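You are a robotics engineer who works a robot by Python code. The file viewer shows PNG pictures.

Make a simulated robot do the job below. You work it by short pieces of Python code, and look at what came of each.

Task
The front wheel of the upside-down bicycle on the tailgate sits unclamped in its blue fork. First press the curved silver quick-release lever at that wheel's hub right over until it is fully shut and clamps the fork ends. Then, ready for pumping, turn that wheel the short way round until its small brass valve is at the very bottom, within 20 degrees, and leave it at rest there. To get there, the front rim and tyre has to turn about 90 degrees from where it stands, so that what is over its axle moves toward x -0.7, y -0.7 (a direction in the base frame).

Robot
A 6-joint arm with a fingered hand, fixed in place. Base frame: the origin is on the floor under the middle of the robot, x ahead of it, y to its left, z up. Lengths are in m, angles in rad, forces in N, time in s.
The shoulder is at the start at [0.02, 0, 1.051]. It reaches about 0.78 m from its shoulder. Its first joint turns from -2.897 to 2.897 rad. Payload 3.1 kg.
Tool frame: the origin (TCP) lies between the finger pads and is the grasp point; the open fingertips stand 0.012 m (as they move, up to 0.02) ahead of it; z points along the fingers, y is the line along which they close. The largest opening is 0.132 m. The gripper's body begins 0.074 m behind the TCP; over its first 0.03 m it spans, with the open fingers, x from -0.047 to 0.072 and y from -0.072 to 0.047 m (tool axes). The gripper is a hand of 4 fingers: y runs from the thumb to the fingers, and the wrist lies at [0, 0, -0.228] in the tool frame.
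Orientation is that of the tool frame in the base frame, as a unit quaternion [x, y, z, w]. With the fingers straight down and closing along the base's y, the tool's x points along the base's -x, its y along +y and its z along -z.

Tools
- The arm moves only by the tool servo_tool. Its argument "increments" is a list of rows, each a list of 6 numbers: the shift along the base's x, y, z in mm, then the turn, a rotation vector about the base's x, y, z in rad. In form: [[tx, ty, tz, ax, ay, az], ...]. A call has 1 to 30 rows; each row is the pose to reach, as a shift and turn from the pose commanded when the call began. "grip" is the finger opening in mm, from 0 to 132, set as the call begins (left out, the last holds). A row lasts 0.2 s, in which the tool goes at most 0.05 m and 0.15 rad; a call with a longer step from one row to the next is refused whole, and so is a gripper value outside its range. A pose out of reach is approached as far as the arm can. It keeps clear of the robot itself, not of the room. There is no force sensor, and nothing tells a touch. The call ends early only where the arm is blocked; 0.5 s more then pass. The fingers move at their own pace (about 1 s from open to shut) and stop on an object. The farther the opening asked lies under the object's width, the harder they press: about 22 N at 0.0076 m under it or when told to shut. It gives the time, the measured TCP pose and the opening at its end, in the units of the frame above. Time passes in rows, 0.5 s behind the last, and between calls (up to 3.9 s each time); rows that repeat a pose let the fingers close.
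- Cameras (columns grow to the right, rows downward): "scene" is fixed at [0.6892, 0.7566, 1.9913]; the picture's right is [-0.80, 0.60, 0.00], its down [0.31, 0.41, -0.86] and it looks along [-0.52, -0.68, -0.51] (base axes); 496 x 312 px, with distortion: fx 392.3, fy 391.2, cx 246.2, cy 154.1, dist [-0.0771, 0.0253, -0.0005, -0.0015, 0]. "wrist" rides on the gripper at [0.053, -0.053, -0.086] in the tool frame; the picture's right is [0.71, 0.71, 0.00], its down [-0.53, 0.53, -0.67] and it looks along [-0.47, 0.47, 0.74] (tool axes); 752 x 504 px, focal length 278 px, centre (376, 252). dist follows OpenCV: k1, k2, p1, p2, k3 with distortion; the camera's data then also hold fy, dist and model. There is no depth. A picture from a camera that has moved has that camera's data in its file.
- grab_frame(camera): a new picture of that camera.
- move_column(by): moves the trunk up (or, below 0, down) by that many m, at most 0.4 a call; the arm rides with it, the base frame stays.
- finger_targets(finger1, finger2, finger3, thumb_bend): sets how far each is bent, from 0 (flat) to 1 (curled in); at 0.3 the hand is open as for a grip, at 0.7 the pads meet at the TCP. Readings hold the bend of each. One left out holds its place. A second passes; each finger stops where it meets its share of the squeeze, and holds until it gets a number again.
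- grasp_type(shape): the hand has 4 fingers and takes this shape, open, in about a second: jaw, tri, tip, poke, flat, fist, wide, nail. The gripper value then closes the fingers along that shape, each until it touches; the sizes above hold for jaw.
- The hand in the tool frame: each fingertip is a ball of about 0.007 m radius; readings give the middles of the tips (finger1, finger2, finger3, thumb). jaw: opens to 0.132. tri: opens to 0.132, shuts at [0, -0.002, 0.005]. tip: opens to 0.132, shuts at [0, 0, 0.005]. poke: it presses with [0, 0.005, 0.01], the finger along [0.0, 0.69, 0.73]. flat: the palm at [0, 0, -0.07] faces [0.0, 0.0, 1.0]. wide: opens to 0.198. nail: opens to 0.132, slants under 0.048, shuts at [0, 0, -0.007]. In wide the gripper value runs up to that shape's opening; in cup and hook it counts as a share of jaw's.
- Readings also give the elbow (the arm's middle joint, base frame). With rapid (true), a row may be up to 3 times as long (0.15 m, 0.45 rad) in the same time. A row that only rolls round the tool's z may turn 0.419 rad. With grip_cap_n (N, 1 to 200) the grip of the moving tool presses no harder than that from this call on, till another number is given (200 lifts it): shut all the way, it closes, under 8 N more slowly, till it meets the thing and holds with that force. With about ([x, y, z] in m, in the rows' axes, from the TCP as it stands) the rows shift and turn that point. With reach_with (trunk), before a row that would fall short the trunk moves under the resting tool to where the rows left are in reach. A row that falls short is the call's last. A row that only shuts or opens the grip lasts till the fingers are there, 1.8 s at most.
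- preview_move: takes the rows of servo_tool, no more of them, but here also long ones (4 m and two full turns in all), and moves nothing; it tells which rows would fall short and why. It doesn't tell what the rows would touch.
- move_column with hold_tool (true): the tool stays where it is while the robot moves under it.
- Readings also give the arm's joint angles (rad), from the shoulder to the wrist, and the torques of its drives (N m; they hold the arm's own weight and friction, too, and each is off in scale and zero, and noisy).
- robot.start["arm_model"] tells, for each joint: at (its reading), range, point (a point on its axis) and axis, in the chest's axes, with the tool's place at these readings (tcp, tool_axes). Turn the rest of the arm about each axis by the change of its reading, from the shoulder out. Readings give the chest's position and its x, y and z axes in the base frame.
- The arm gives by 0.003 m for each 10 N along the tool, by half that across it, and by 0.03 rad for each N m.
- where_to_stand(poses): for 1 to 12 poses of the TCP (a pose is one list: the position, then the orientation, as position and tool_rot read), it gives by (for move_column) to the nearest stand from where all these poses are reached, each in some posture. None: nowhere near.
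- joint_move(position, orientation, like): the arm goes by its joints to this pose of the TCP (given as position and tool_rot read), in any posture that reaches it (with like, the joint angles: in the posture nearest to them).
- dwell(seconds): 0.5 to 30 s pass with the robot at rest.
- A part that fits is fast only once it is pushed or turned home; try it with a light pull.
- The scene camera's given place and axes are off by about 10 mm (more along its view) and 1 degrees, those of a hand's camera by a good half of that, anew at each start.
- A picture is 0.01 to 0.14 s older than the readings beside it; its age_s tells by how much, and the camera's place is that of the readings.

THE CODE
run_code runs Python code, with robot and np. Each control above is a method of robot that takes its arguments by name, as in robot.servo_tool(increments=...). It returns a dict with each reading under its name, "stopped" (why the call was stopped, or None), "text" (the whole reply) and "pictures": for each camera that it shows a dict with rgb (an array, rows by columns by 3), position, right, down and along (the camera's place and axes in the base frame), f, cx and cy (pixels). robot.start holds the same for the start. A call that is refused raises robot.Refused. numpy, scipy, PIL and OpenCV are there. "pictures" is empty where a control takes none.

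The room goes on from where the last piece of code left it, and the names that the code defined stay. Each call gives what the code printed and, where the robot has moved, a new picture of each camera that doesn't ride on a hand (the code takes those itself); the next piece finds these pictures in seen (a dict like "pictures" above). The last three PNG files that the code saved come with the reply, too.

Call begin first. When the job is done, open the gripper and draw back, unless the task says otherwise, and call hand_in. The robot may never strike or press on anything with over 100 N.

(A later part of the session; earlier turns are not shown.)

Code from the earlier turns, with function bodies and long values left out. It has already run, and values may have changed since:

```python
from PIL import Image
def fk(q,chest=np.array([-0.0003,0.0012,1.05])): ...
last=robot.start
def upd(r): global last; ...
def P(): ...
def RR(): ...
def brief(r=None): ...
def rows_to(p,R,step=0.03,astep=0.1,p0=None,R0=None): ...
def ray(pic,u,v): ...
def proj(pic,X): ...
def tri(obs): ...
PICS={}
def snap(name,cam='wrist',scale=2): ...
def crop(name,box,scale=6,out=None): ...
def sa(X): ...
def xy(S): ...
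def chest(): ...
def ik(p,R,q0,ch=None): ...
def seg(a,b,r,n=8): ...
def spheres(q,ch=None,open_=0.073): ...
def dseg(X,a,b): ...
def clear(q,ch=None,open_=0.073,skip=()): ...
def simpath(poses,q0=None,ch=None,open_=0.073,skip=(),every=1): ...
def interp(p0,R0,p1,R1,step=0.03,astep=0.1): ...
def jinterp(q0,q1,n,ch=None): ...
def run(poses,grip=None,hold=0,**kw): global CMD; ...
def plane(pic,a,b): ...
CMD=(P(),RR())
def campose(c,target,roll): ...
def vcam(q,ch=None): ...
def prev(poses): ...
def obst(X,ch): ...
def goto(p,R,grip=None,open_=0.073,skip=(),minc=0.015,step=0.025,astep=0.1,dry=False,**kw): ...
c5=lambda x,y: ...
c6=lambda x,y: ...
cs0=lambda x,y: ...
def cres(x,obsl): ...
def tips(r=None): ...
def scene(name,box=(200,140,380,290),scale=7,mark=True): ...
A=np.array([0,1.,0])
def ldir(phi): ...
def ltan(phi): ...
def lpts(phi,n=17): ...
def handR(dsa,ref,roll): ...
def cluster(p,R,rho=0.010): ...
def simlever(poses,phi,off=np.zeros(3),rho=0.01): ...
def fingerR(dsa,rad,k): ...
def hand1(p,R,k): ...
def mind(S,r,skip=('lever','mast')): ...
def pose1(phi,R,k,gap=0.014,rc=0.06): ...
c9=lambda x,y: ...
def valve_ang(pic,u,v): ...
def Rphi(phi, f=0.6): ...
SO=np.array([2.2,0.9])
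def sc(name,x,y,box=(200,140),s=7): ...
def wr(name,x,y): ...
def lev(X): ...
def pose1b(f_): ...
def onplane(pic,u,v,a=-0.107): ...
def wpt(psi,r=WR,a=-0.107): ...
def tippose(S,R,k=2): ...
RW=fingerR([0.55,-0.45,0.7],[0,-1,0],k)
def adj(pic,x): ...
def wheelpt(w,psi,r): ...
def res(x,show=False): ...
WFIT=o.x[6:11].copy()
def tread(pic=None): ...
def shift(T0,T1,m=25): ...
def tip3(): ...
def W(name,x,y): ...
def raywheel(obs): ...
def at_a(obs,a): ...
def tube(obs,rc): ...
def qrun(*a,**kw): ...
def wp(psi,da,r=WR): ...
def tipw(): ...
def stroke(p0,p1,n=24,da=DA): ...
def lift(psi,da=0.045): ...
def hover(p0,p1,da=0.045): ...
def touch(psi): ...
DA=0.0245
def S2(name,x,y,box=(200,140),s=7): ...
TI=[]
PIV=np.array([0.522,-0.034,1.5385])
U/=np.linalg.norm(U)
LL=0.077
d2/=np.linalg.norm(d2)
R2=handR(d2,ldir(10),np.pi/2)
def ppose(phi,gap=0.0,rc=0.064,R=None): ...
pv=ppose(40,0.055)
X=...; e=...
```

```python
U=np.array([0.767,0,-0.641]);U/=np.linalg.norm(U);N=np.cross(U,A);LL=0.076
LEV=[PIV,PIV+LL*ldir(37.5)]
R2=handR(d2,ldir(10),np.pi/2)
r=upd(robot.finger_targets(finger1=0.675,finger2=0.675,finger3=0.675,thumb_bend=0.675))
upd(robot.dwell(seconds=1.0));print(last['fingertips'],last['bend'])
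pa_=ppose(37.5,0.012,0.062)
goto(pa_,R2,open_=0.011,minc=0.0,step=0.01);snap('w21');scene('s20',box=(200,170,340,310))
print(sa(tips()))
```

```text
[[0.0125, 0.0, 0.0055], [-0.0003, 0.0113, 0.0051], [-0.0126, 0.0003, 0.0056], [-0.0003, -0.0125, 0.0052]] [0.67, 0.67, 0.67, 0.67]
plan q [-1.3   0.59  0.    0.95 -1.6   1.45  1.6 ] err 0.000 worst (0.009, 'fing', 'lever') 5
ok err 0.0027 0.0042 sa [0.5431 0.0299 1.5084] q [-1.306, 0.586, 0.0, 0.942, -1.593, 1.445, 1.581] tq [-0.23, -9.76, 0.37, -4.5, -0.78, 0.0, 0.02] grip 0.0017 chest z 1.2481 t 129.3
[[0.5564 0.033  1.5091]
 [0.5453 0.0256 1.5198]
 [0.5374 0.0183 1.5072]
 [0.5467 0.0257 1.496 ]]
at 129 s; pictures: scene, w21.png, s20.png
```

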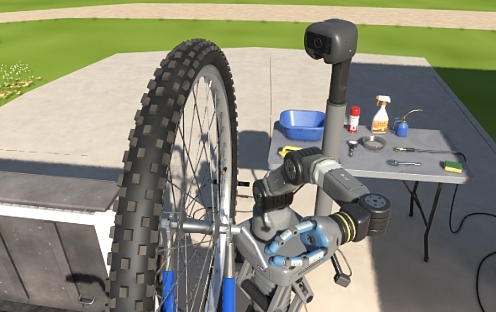

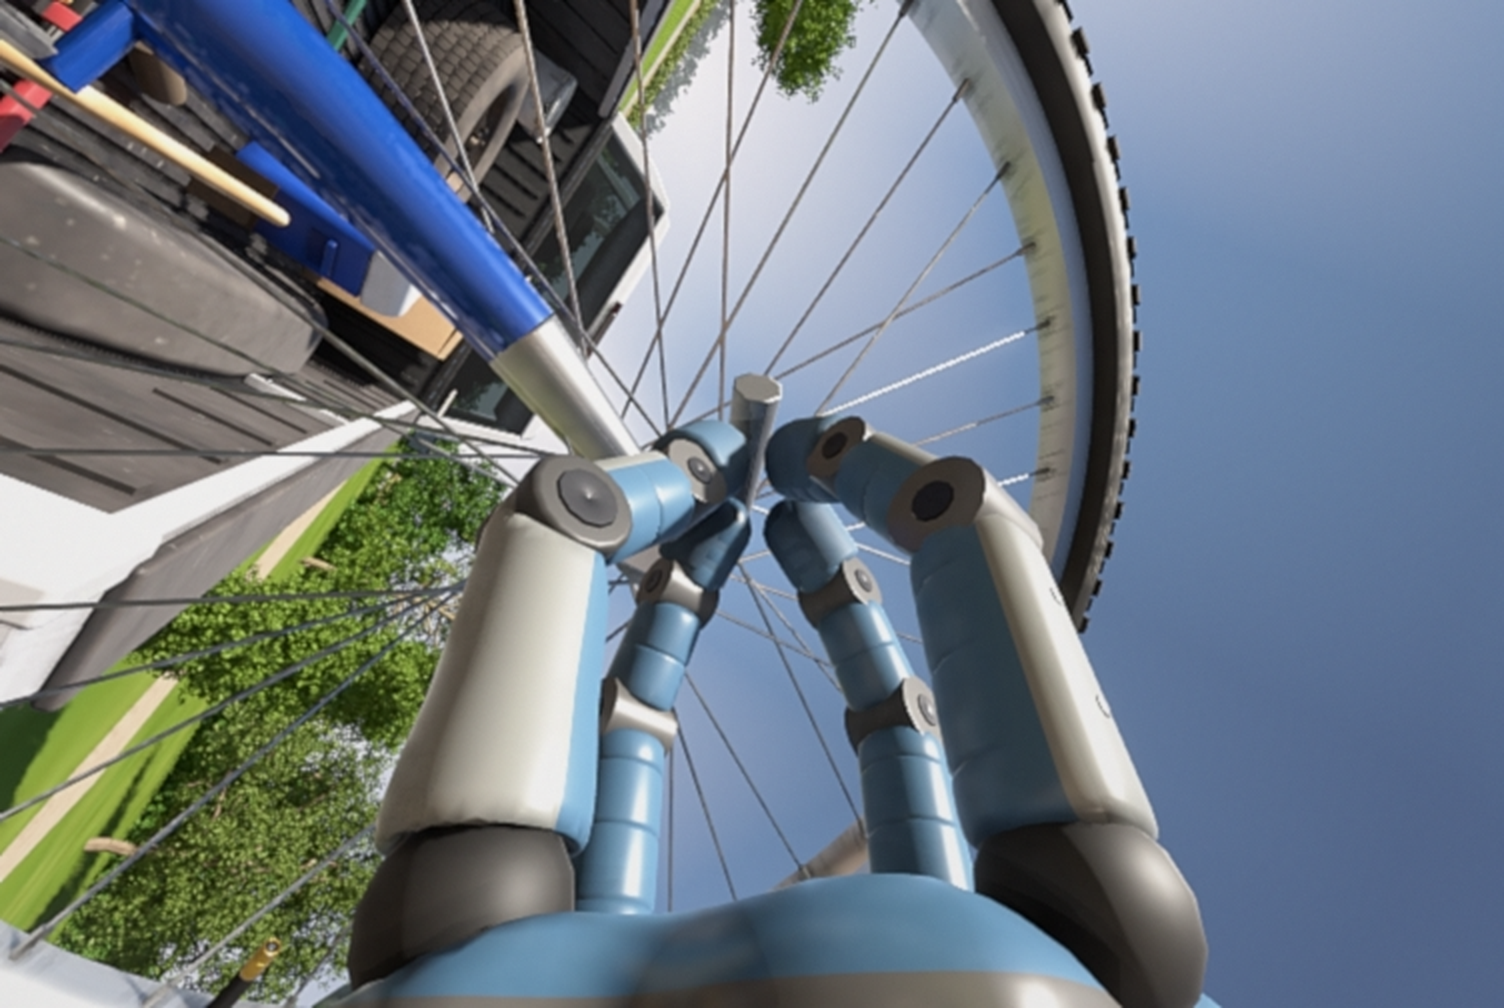

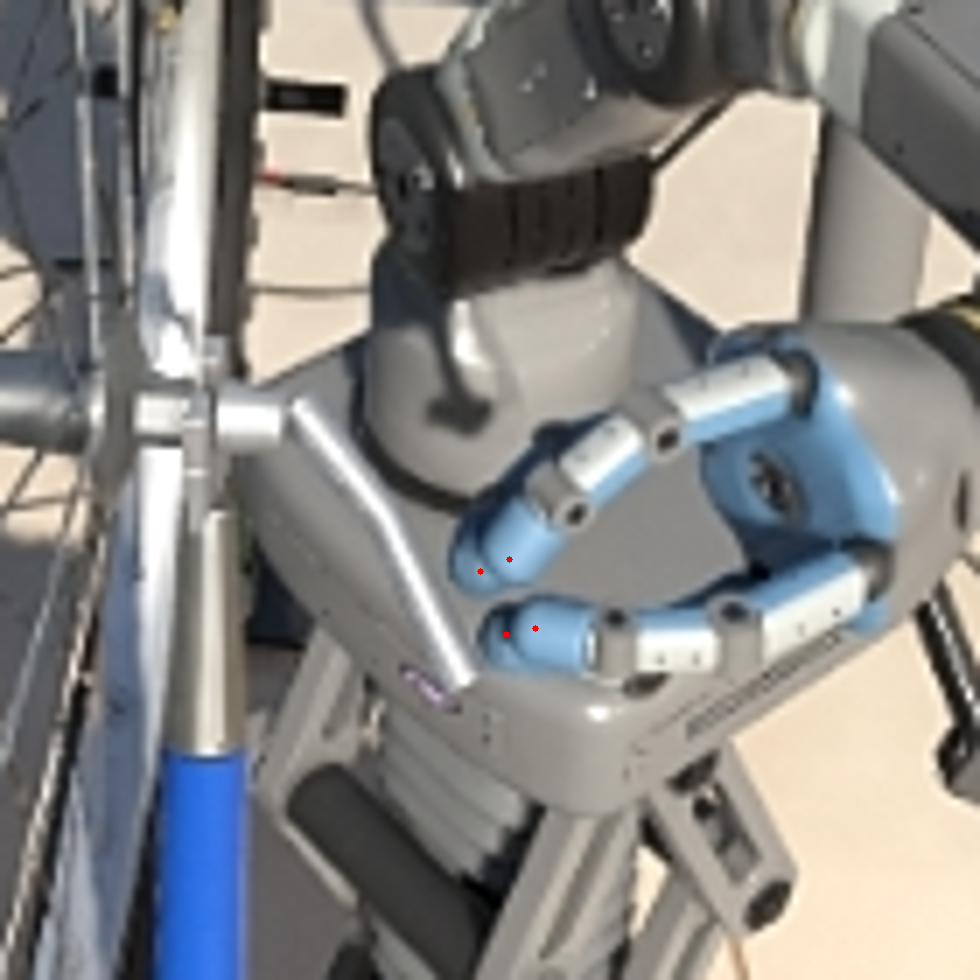

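```python
r=upd(robot.finger_targets(finger1=0.688,finger2=0.688,finger3=0.688,thumb_bend=0.688));print(r['fingertips'],r['bend'])
def force():
    # rough push along -a from the first joint's torque
    return last['joint torques'][0]/0.55
def pstep(seq,rc=0.063):
    ok=qrun([(ppose(f_,0,rc),R2) for f_ in seq])
    print(seq[-1],'F~%.1f'%force(),'dev',sa(P()-CMD[0]),'ang %.3f'%(RR()*CMD[1].inv()).magnitude(),last['joint torques'],last['bend'],'t',last['time']);return ok
qrun(interp(*CMD,ppose(37.5,0.002,0.063),R2,0.005))
for seq in ([35,32,29],[26,23,20],[17,14]):
    if not pstep(seq) or abs(force())>15: break
snap('w22');scene('s21',box=(200,170,340,310));print(last['fingertips'])
```

```text
[[0.0092, -0.0001, 0.0045], [-0.0004, 0.0095, 0.0057], [-0.0116, -0.0008, 0.0058], [-0.0003, -0.0102, 0.0068]] [0.68, 0.68, 0.67, 0.68]
29 F~0.4 dev [-0.0001 -0.0017  0.0019] ang 0.003 [0.22, -10.6, 0.31, -4.34, -0.75, -0.1, 0.06] [0.68, 0.68, 0.68, 0.68] t 132.0
20 F~0.9 dev [ 0.0008 -0.0006  0.001 ] ang 0.003 [0.51, -10.78, 0.34, -4.32, -0.74, -0.11, 0.03] [0.68, 0.68, 0.68, 0.68] t 133.1
14 F~-0.4 dev [ 0.0013 -0.001   0.0012] ang 0.003 [-0.23, -9.81, 0.2, -4.63, -0.65, -0.05, -0.03] [0.68, 0.68, 0.68, 0.68] t 133.8
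[[0.0092, -0.0001, 0.0045], [-0.0004, 0.0095, 0.0057], [-0.0101, 0.0005, 0.0058], [-0.0003, -0.0102, 0.0068]]
at 134 s; pictures: scene, w22.png, s21.png
```

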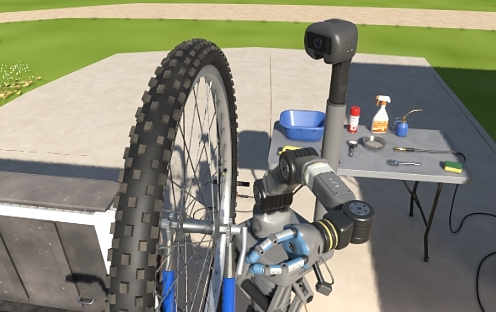

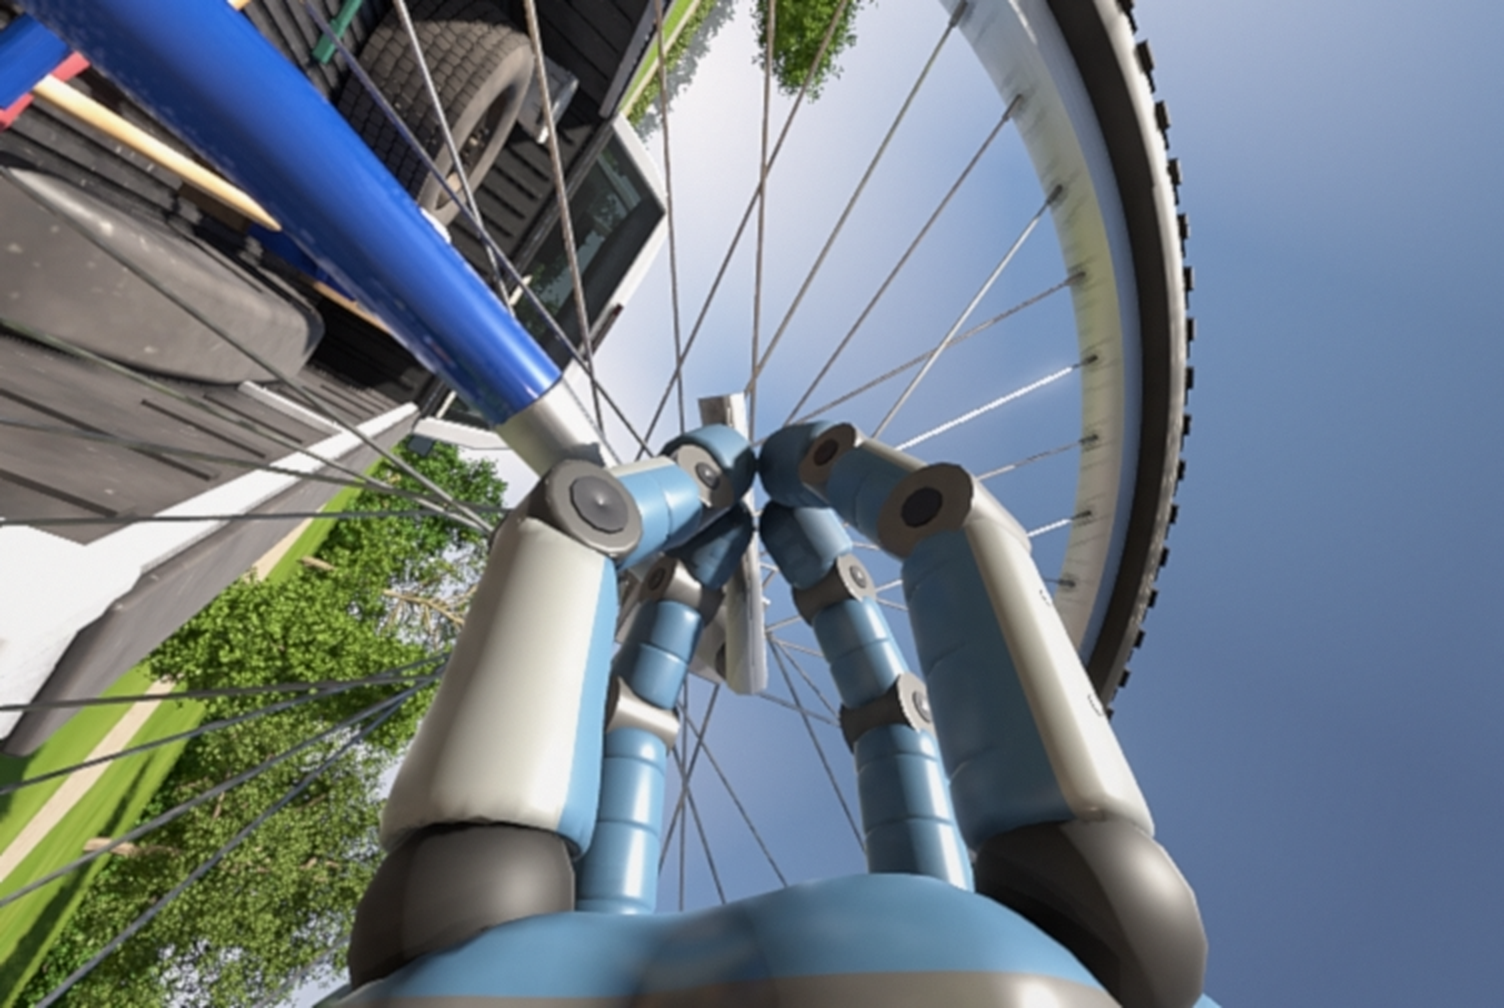

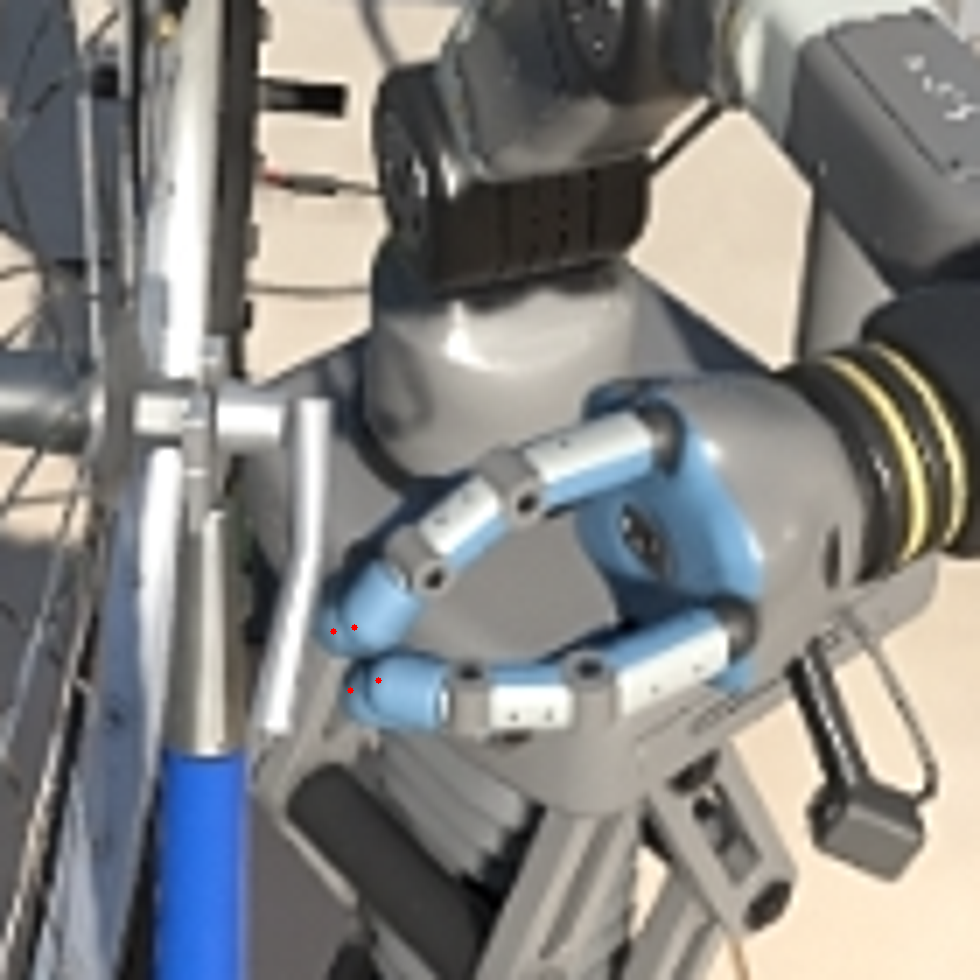

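```python
X,e=tri([W('w22',722,397),S2('s21',275,730,(200,170))]);print(sa(X),lev(X),e)
for seq in ([11,8],[5],[2],[0],[-2],[-4],[-6]):
    if not pstep(seq) or abs(force())>10: break
snap('w23');scene('s22',box=(200,170,340,310));print(last['fingertips'])
```

```text
[ 0.5799 -0.0298  1.4911] r 0.0749 phi 3.2 n 0.0008 [array([0.3, 2.4]), array([-0.1,  0.7])]
8 F~4.7 dev [0.0005 0.0028 0.0014] ang 0.004 [2.58, -11.78, 0.33, -4.99, -1.07, 0.49, 0.04] [0.68, 0.68, 0.68, 0.68] t 135.4
5 F~5.8 dev [-0.0002  0.0029  0.0016] ang 0.005 [3.21, -11.06, 0.26, -4.51, -0.73, 0.78, 0.02] [0.68, 0.68, 0.69, 0.68] t 136.1
2 F~8.4 dev [-0.0008  0.004   0.0018] ang 0.007 [4.64, -10.95, 0.24, -5.33, -0.99, 0.65, -0.01] [0.68, 0.68, 0.71, 0.68] t 136.8
0 F~11.7 dev [-0.0013  0.0061  0.0027] ang 0.007 [6.43, -11.35, 0.32, -5.15, -0.93, 1.15, 0.05] [0.68, 0.68, 0.71, 0.68] t 137.2
[[0.0092, -0.0001, 0.0045], [-0.0004, 0.0095, 0.0057], [-0.0075, -0.0001, 0.0033], [-0.0003, -0.0102, 0.0068]]
at 137 s; pictures: scene, w23.png, s22.png
```

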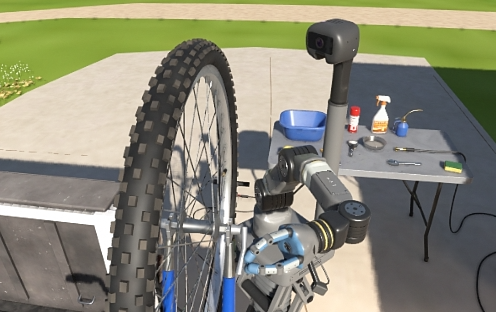

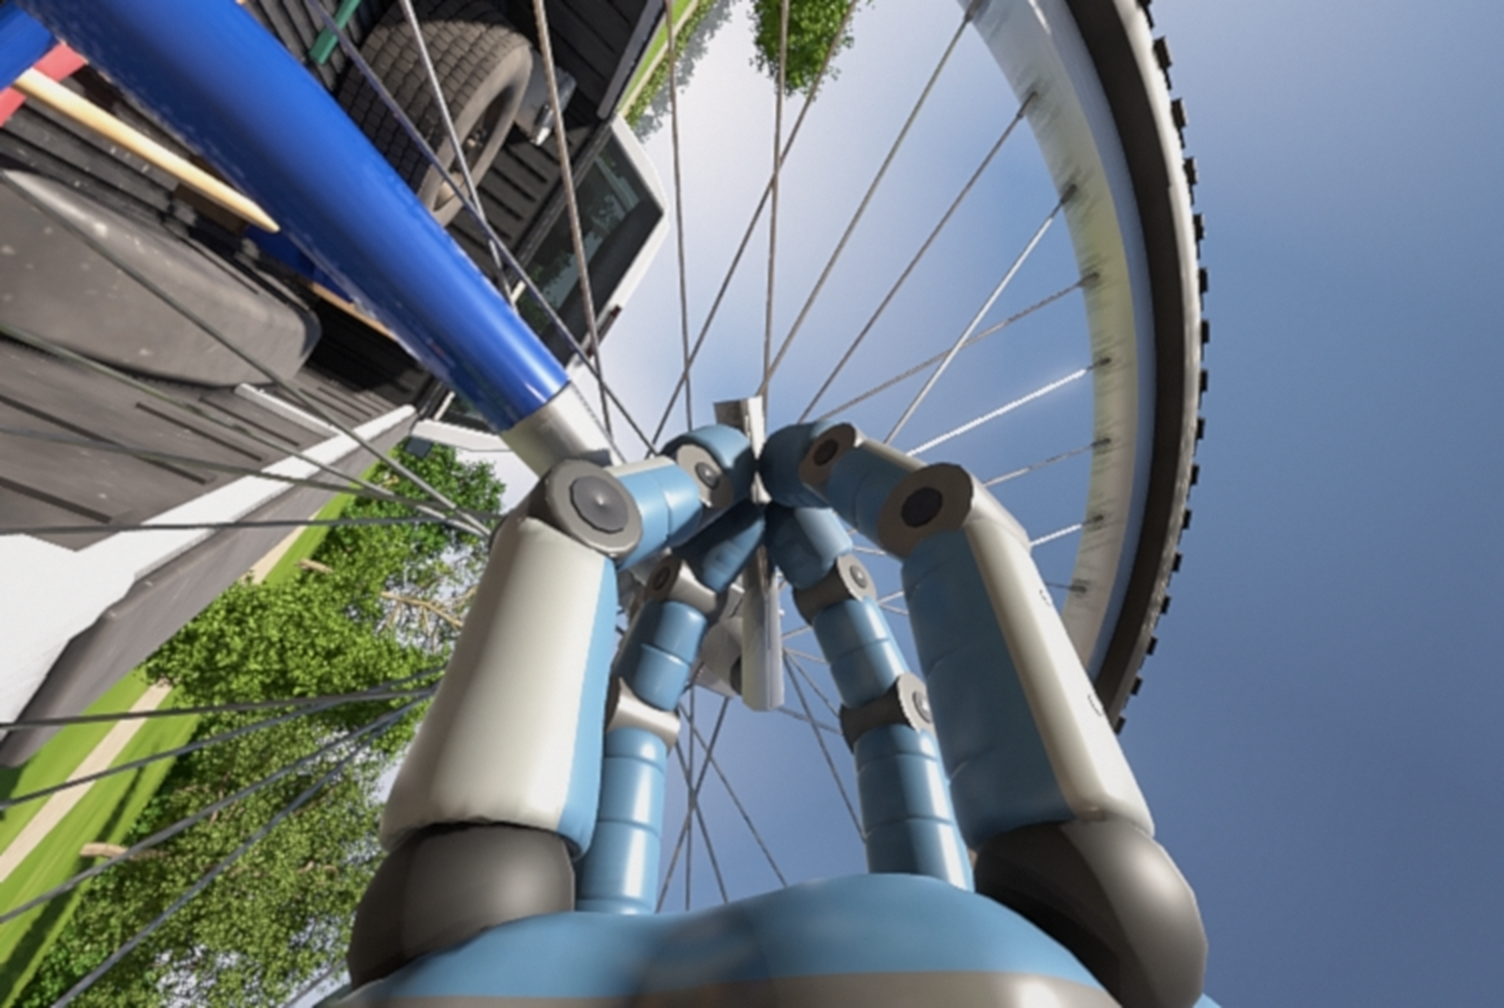

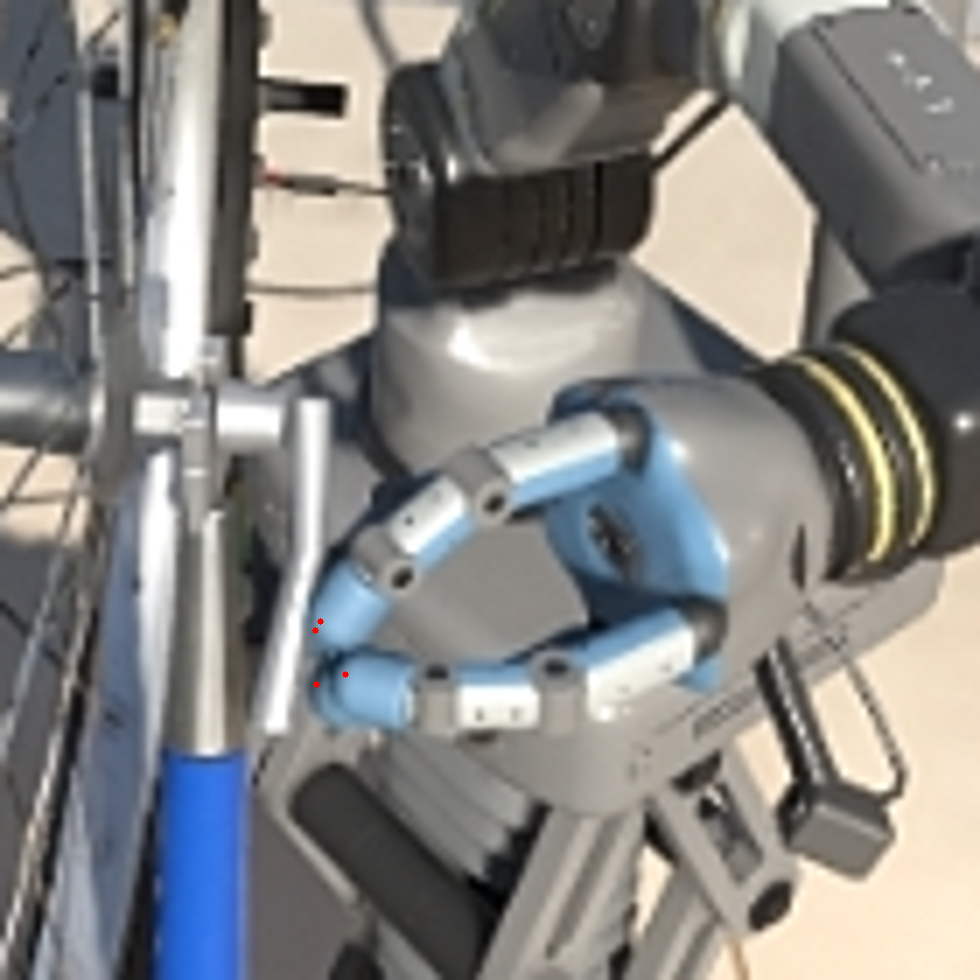

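```python
for seq in ([-2],[-4],[-6],[-8],[-10],[-12],[-14]):
    if not pstep(seq) or abs(force())>26: break
snap('w24');scene('s23',box=(200,170,340,310));print(last['fingertips'])
```

```text
-2 F~13.4 dev [-0.0013  0.008   0.0026] ang 0.009 [7.36, -11.71, 0.28, -4.84, -0.79, 1.47, 0.03] [0.68, 0.68, 0.71, 0.68] t 137.8
-4 F~18.0 dev [-0.0013  0.0089  0.0013] ang 0.011 [9.88, -11.6, 0.27, -4.88, -0.7, 1.9, 0.08] [0.68, 0.68, 0.71, 0.68] t 138.3
-6 F~17.9 dev [-0.0002  0.0111  0.0012] ang 0.011 [9.86, -11.53, 0.38, -4.89, -0.6, 1.77, 0.09] [0.68, 0.66, 0.72, 0.68] t 139.1
-8 F~18.7 dev [-0.0012  0.0098  0.0025] ang 0.015 [10.29, -11.31, 0.28, -4.44, -0.27, 2.08, 0.07] [0.68, 0.66, 0.72, 0.68] t 139.7
-10 F~20.4 dev [-0.0013  0.0115  0.0029] ang 0.017 [11.2, -10.92, 0.26, -3.76, 0.2, 2.7, 0.14] [0.68, 0.66, 0.72, 0.68] t 140.3
STOP/ERR None 0.012489212283962825 0.01706887208432673
time: 141.0
position: [0.4099, 0.3812, 1.5027]
tool_rot: [0.531, 0.448, 0.486, 0.53]
grip_width: 0.0
shape: fingers
bend: [0.68, 0.66, 0.72, 0.68]
fingertips: [[0.0092, -0.0001, 0.0045], [0.0, 0.0107, 0.0068], [-0.0043, 0.0004, 0.0019], [-0.0003, -0.0102, 0.0068]]
joint angles: [-1.173, 0.513, 0.0, 1.093, -1.613, 1.304, 1.662]
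joint torques: [10.93, -10.72, 0.31, -3.43, 0.5, 3.26, 0.17]
elbow: [0.0825, 0.1501, 1.4723]
joints allow a turn about the tool's z of: [1.222, -4.538]
trunk travel left (down, up): [-0.375, 0.011]
chest position: [-0.0028, 0.0071, 1.2476]
chest axes: [[1.0, 0.0002, 0.0029], [-0.0002, 1.0, -0.006], [-0.0029, 0.006, 1.0]]

-12 F~19.9 dev [-0.0003  0.0117  0.0045] ang 0.017 [10.93, -10.72, 0.31, -3.43, 0.5, 3.26, 0.17] [0.68, 0.66, 0.72, 0.68] t 141.0
[[0.0092, -0.0001, 0.0045], [0.0, 0.0107, 0.0068], [-0.0043, 0.0004, 0.0019], [-0.0003, -0.0102, 0.0068]]
at 141 s; pictures: scene, w24.png, s23.png
```

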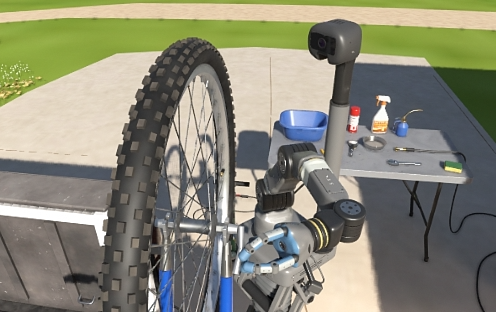

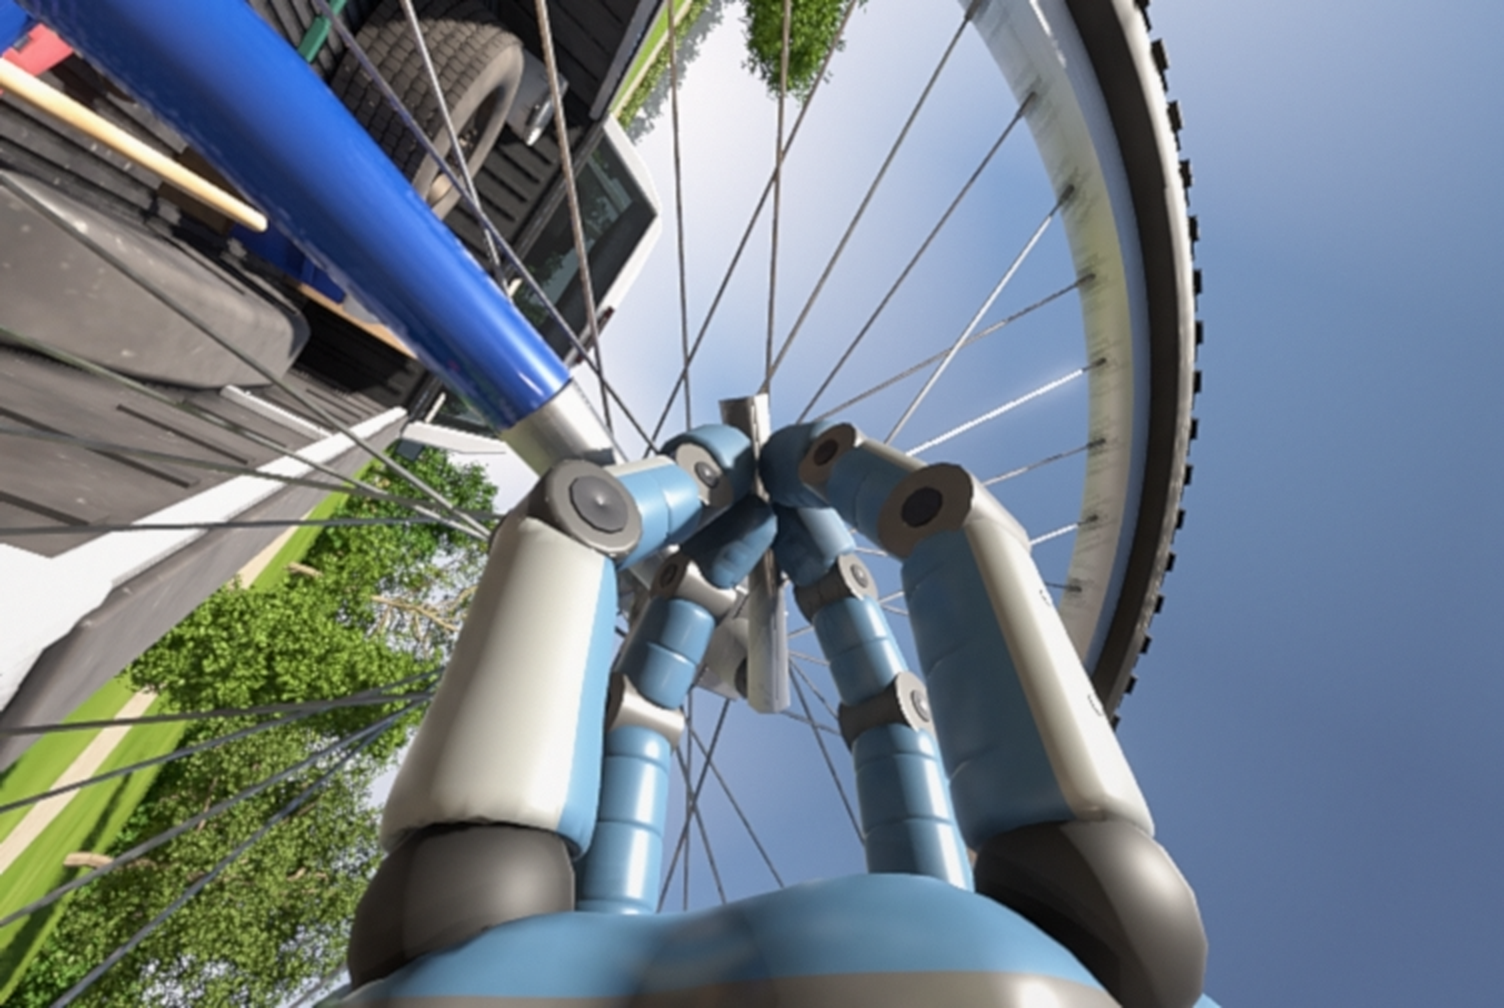

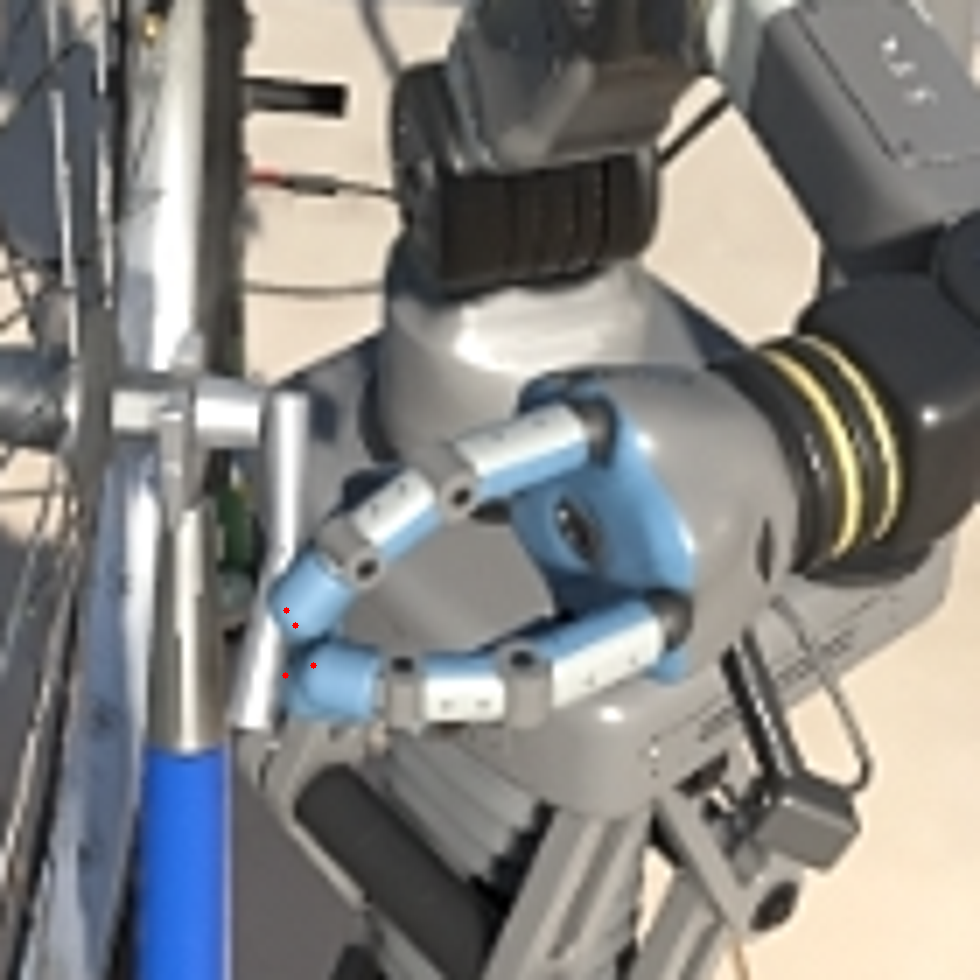

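```python
qrun([(ppose(f_,0,0.063),R2) for f_ in np.arange(-11,16,1.0)])
print(last['joint torques'],sa(P()-CMD[0]))
qrun(interp(*CMD,CMD[0]+xy([-0.01,0.035,0]),R2,0.008))
upd(robot.dwell(seconds=1.0))
scene('s24',box=(200,170,340,310),mark=False);snap('w25')
ims=[np.array(Image.fromarray(PICS[nm]['rgb']).crop((150,190,275,312)).resize((125*5,122*5),Image.BICUBIC)) for nm in ('s0','s21','s24')]
Image.fromarray(np.hstack(ims)).save('cmp.png')
```

```text
[-0.15, -10.7, 0.3, -4.32, -0.76, 0.04, 0.03] [ 0.0016 -0.0022  0.0008]
at 149 s; pictures: scene, s24.png, w25.png, cmp.png
```

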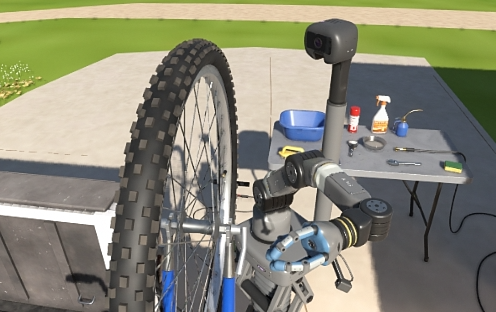

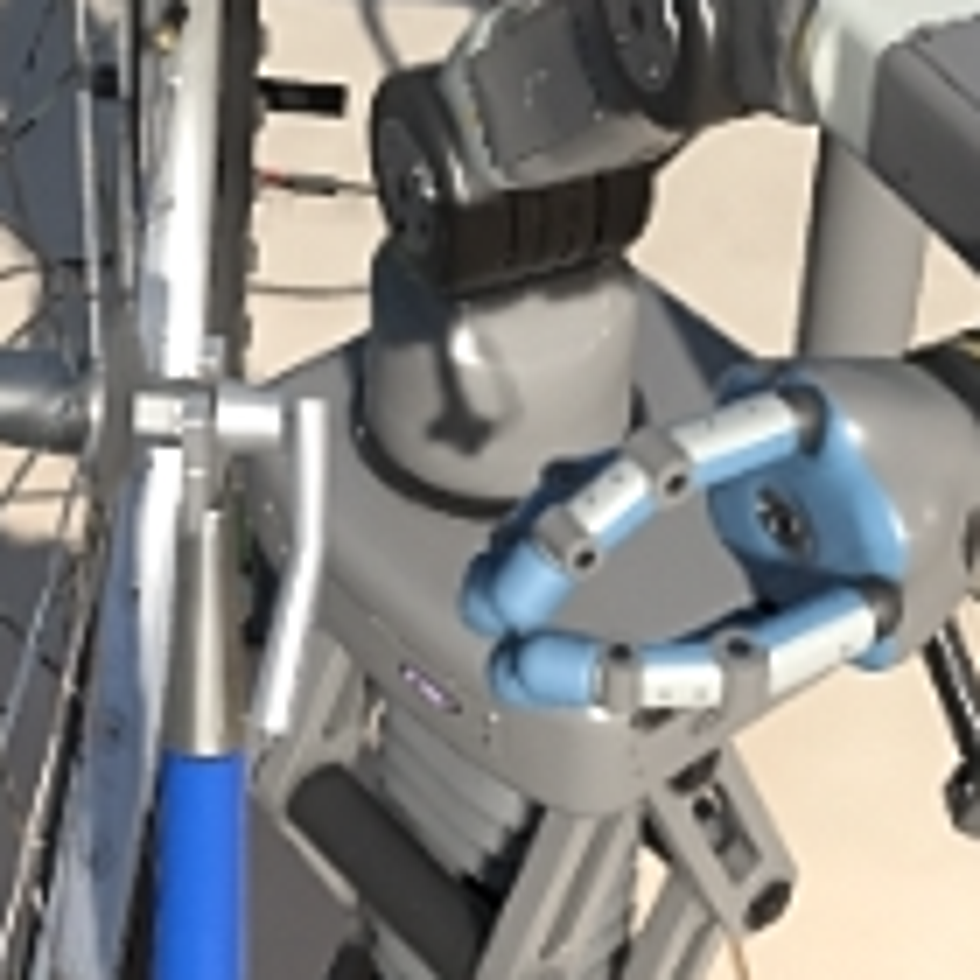

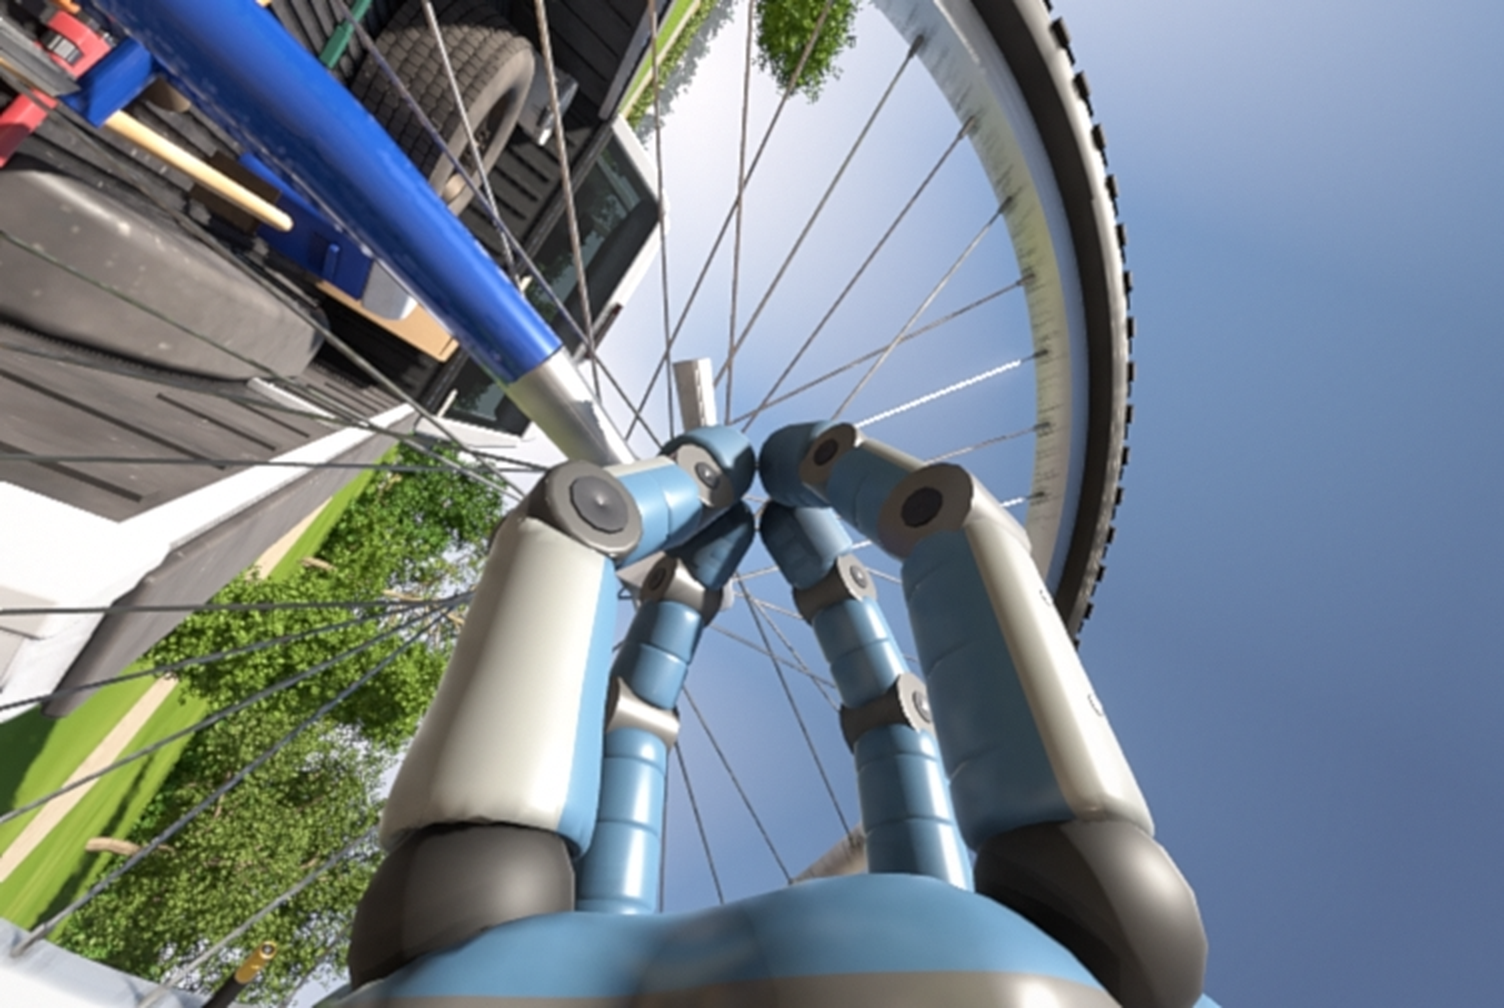

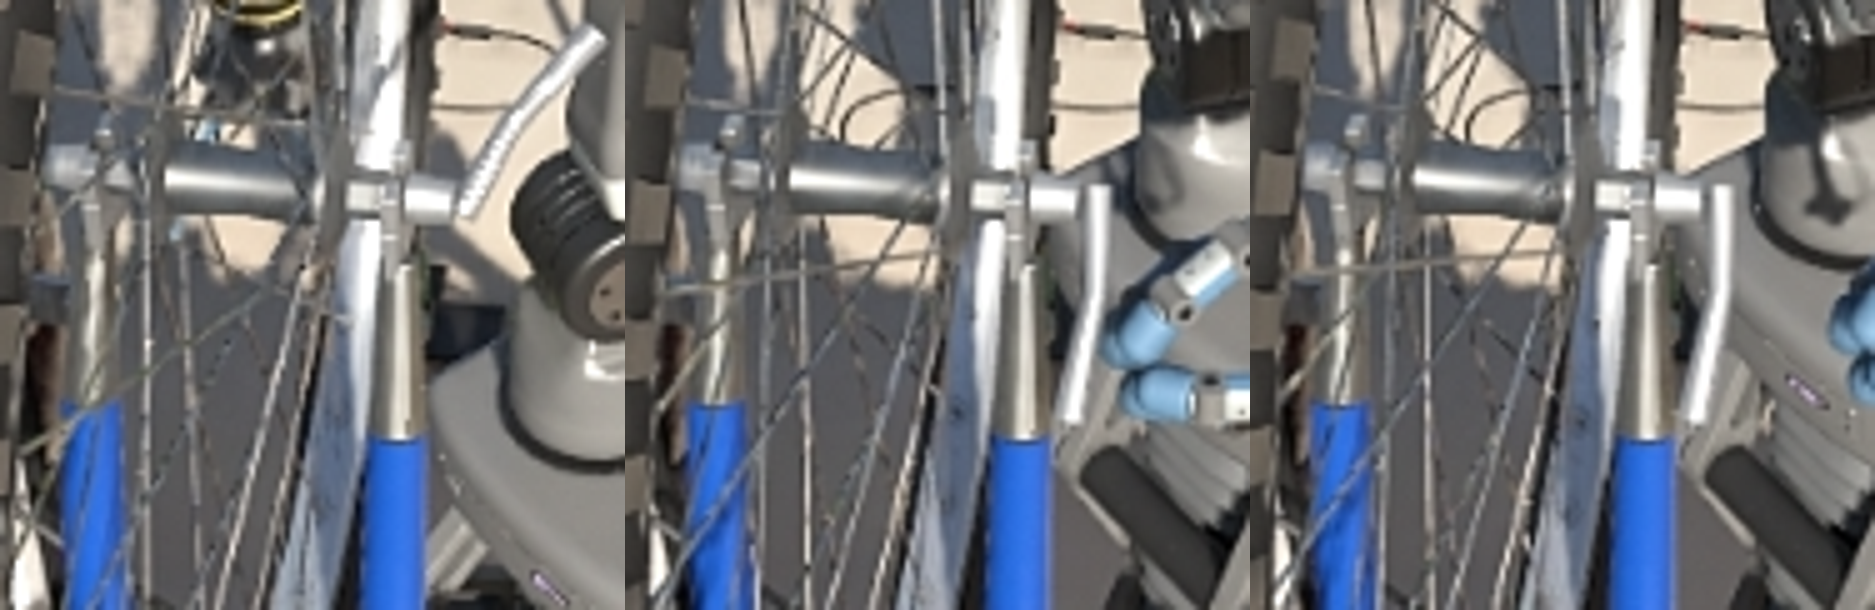

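```python
print('valve',at_a(W('w25',222,1003),0),at_a(W('w25',268,950),0))
LEV=[PIV,PIV+LL*ldir(3)]
ok=goto(CMD[0]+xy([-0.04,0.04,0.01]),R2,open_=0.011)
ok=ok and goto(xy([0.42,0.09,1.66]),RW,grip=132) and goto(tippose(wp(-62,0.055),RW),RW)
print(last['fingertips'],last['shape'])
if ok:
    DA=0.0245
    touch(-62) and stroke(-62,-34,24,DA)
    scene('s25',box=(180,60,300,312),scale=5)
    lift(-34);upd(robot.dwell(seconds=1.5))
    scene('s26',box=(180,60,300,312),scale=5)
```

```text
valve (0.2504, 11.6) (0.226, 11.8)
plan q [-1.43  0.57  0.    0.98 -1.6   1.57  1.59] err 0.000 worst (0.055, 'fing', 'lever') 3
ok err 0.0014 0.0076 sa [0.5079 0.0728 1.5106] q [-1.429, 0.56, 0.0, 0.977, -1.599, 1.567, 1.587] tq [0.31, -9.26, 0.33, -4.58, -0.69, 0.05, -0.05] grip 0.0 chest z 1.2491 t 150.1
plan q [-1.42  0.15  0.    1.61 -2.38  1.52  2.4 ] err 0.000 worst (0.081, 'fing', 'lever') 10
ok err 0.0044 0.0050 sa [0.4188 0.088  1.6638] q [-1.419, 0.141, 0.0, 1.6, -2.381, 1.513, 2.388] tq [-0.08, -6.05, 0.22, -4.47, -0.48, 0.21, -0.05] grip 0.1319 chest z 1.2491 t 152.7
plan q [-1.24  0.08  0.    1.08 -2.25  0.99  2.08] err 0.000 worst (0.019, 'fing', 'tyre') 8
ok err 0.0023 0.0079 sa [0.4026 0.0119 1.8205] q [-1.237, 0.086, 0.0, 1.058, -2.243, 0.969, 2.056] tq [0.08, -5.93, 0.27, -3.8, -0.51, 0.08, 0.04] grip 0.1319 chest z 1.2487 t 154.9
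[[0.0732, 0.0002, 0.0062], [0.0, 0.0733, 0.0059], [-0.073, -0.0005, 0.0044], [-0.0006, -0.0737, 0.0045]] jaw
r 0.2957 da 0.0276 psi -62.8 [0.85, -6.36, 0.37, -4.86, -0.34, 0.4, -0.09]
r 0.2940 da 0.0261 psi -34.2 [0.3, 0.3, 0.3, 0.3] [1.13, -2.1, 0.29, -4.42, -0.15, 0.4, 0.06] [-0.0008  0.0013  0.0022]
at 164 s; pictures: scene, s25.png, s26.png
```

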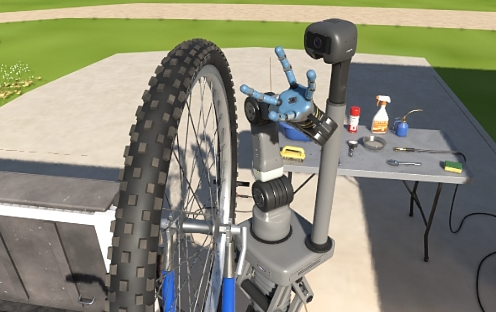

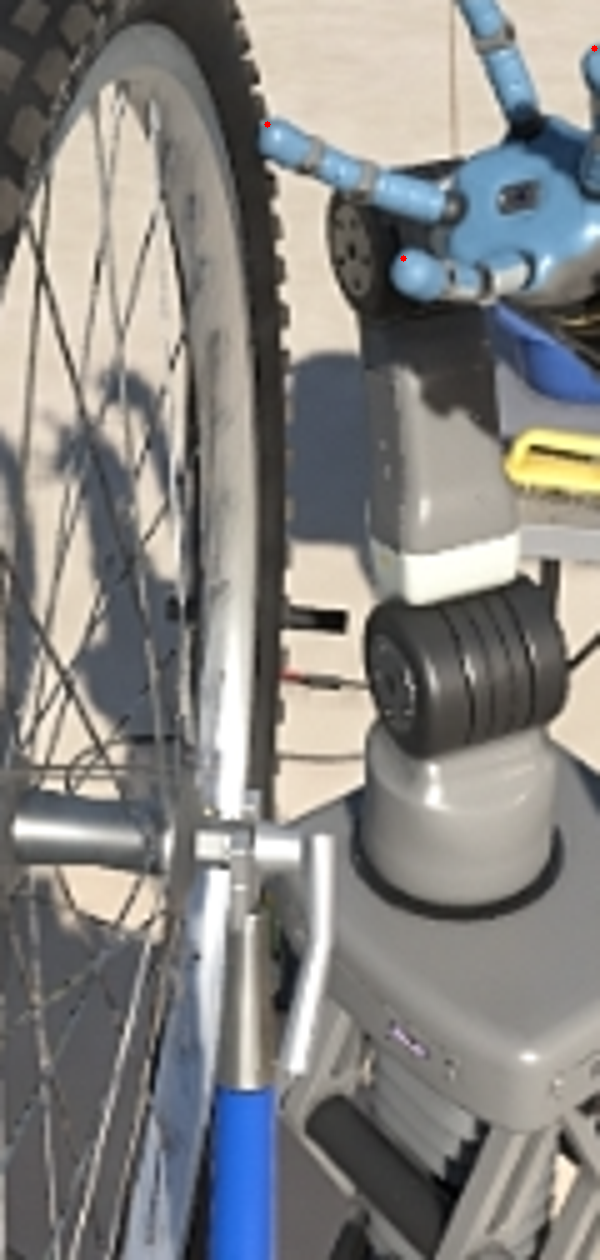

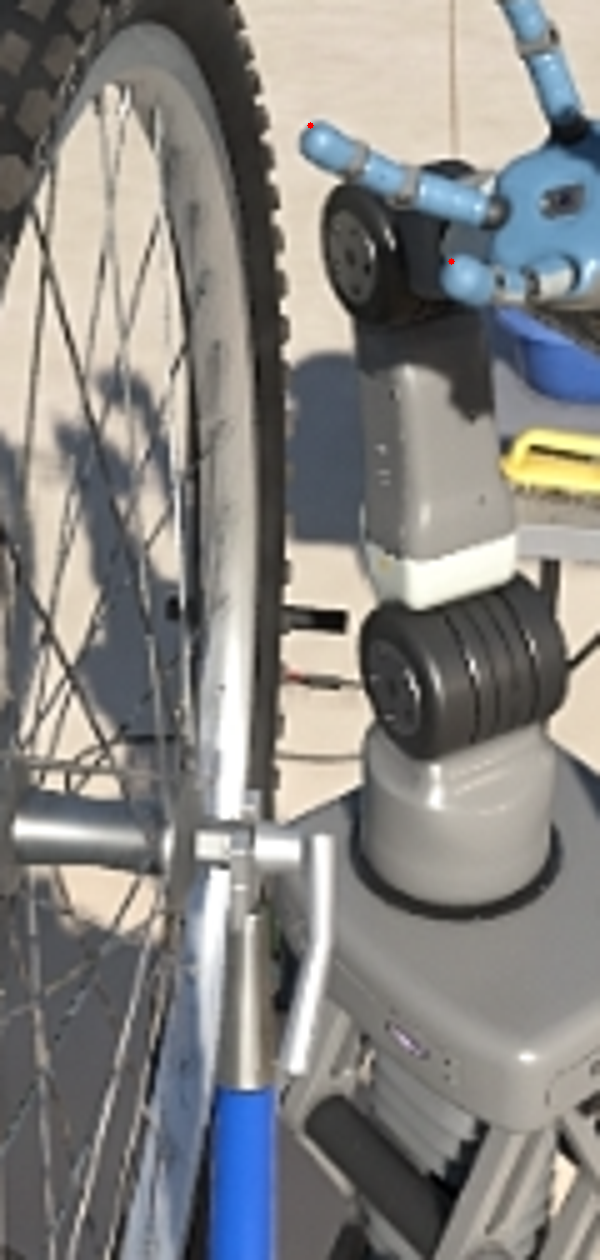

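```python
hover(-34,-61) and touch(-61) and stroke(-61,-36,24,DA)
scene('s27',box=(180,160,300,312),scale=7)
lift(-36);upd(robot.dwell(seconds=1.5))
scene('s28',box=(180,160,300,312),scale=7)
print(proj(PICS['s28'],xy(wheelpt(WFIT,np.array([60,70,80,90.]),0.26)))+SO)
```

```text
r 0.2921 da 0.0262 psi -61.2 [0.95, -5.89, 0.29, -4.12, -0.41, 0.26, 0.01]
r 0.2927 da 0.0259 psi -36.5 [0.3, 0.3, 0.3, 0.3] [0.21, -1.07, 0.32, -4.93, -0.2, 0.33, 0.06] [0.0006 0.0012 0.0013]
[[218.862  262.1102]
 [215.5093 281.405 ]
 [211.5405 300.4843]
 [206.9356 319.1098]]
at 177 s; pictures: scene, s27.png, s28.png
```

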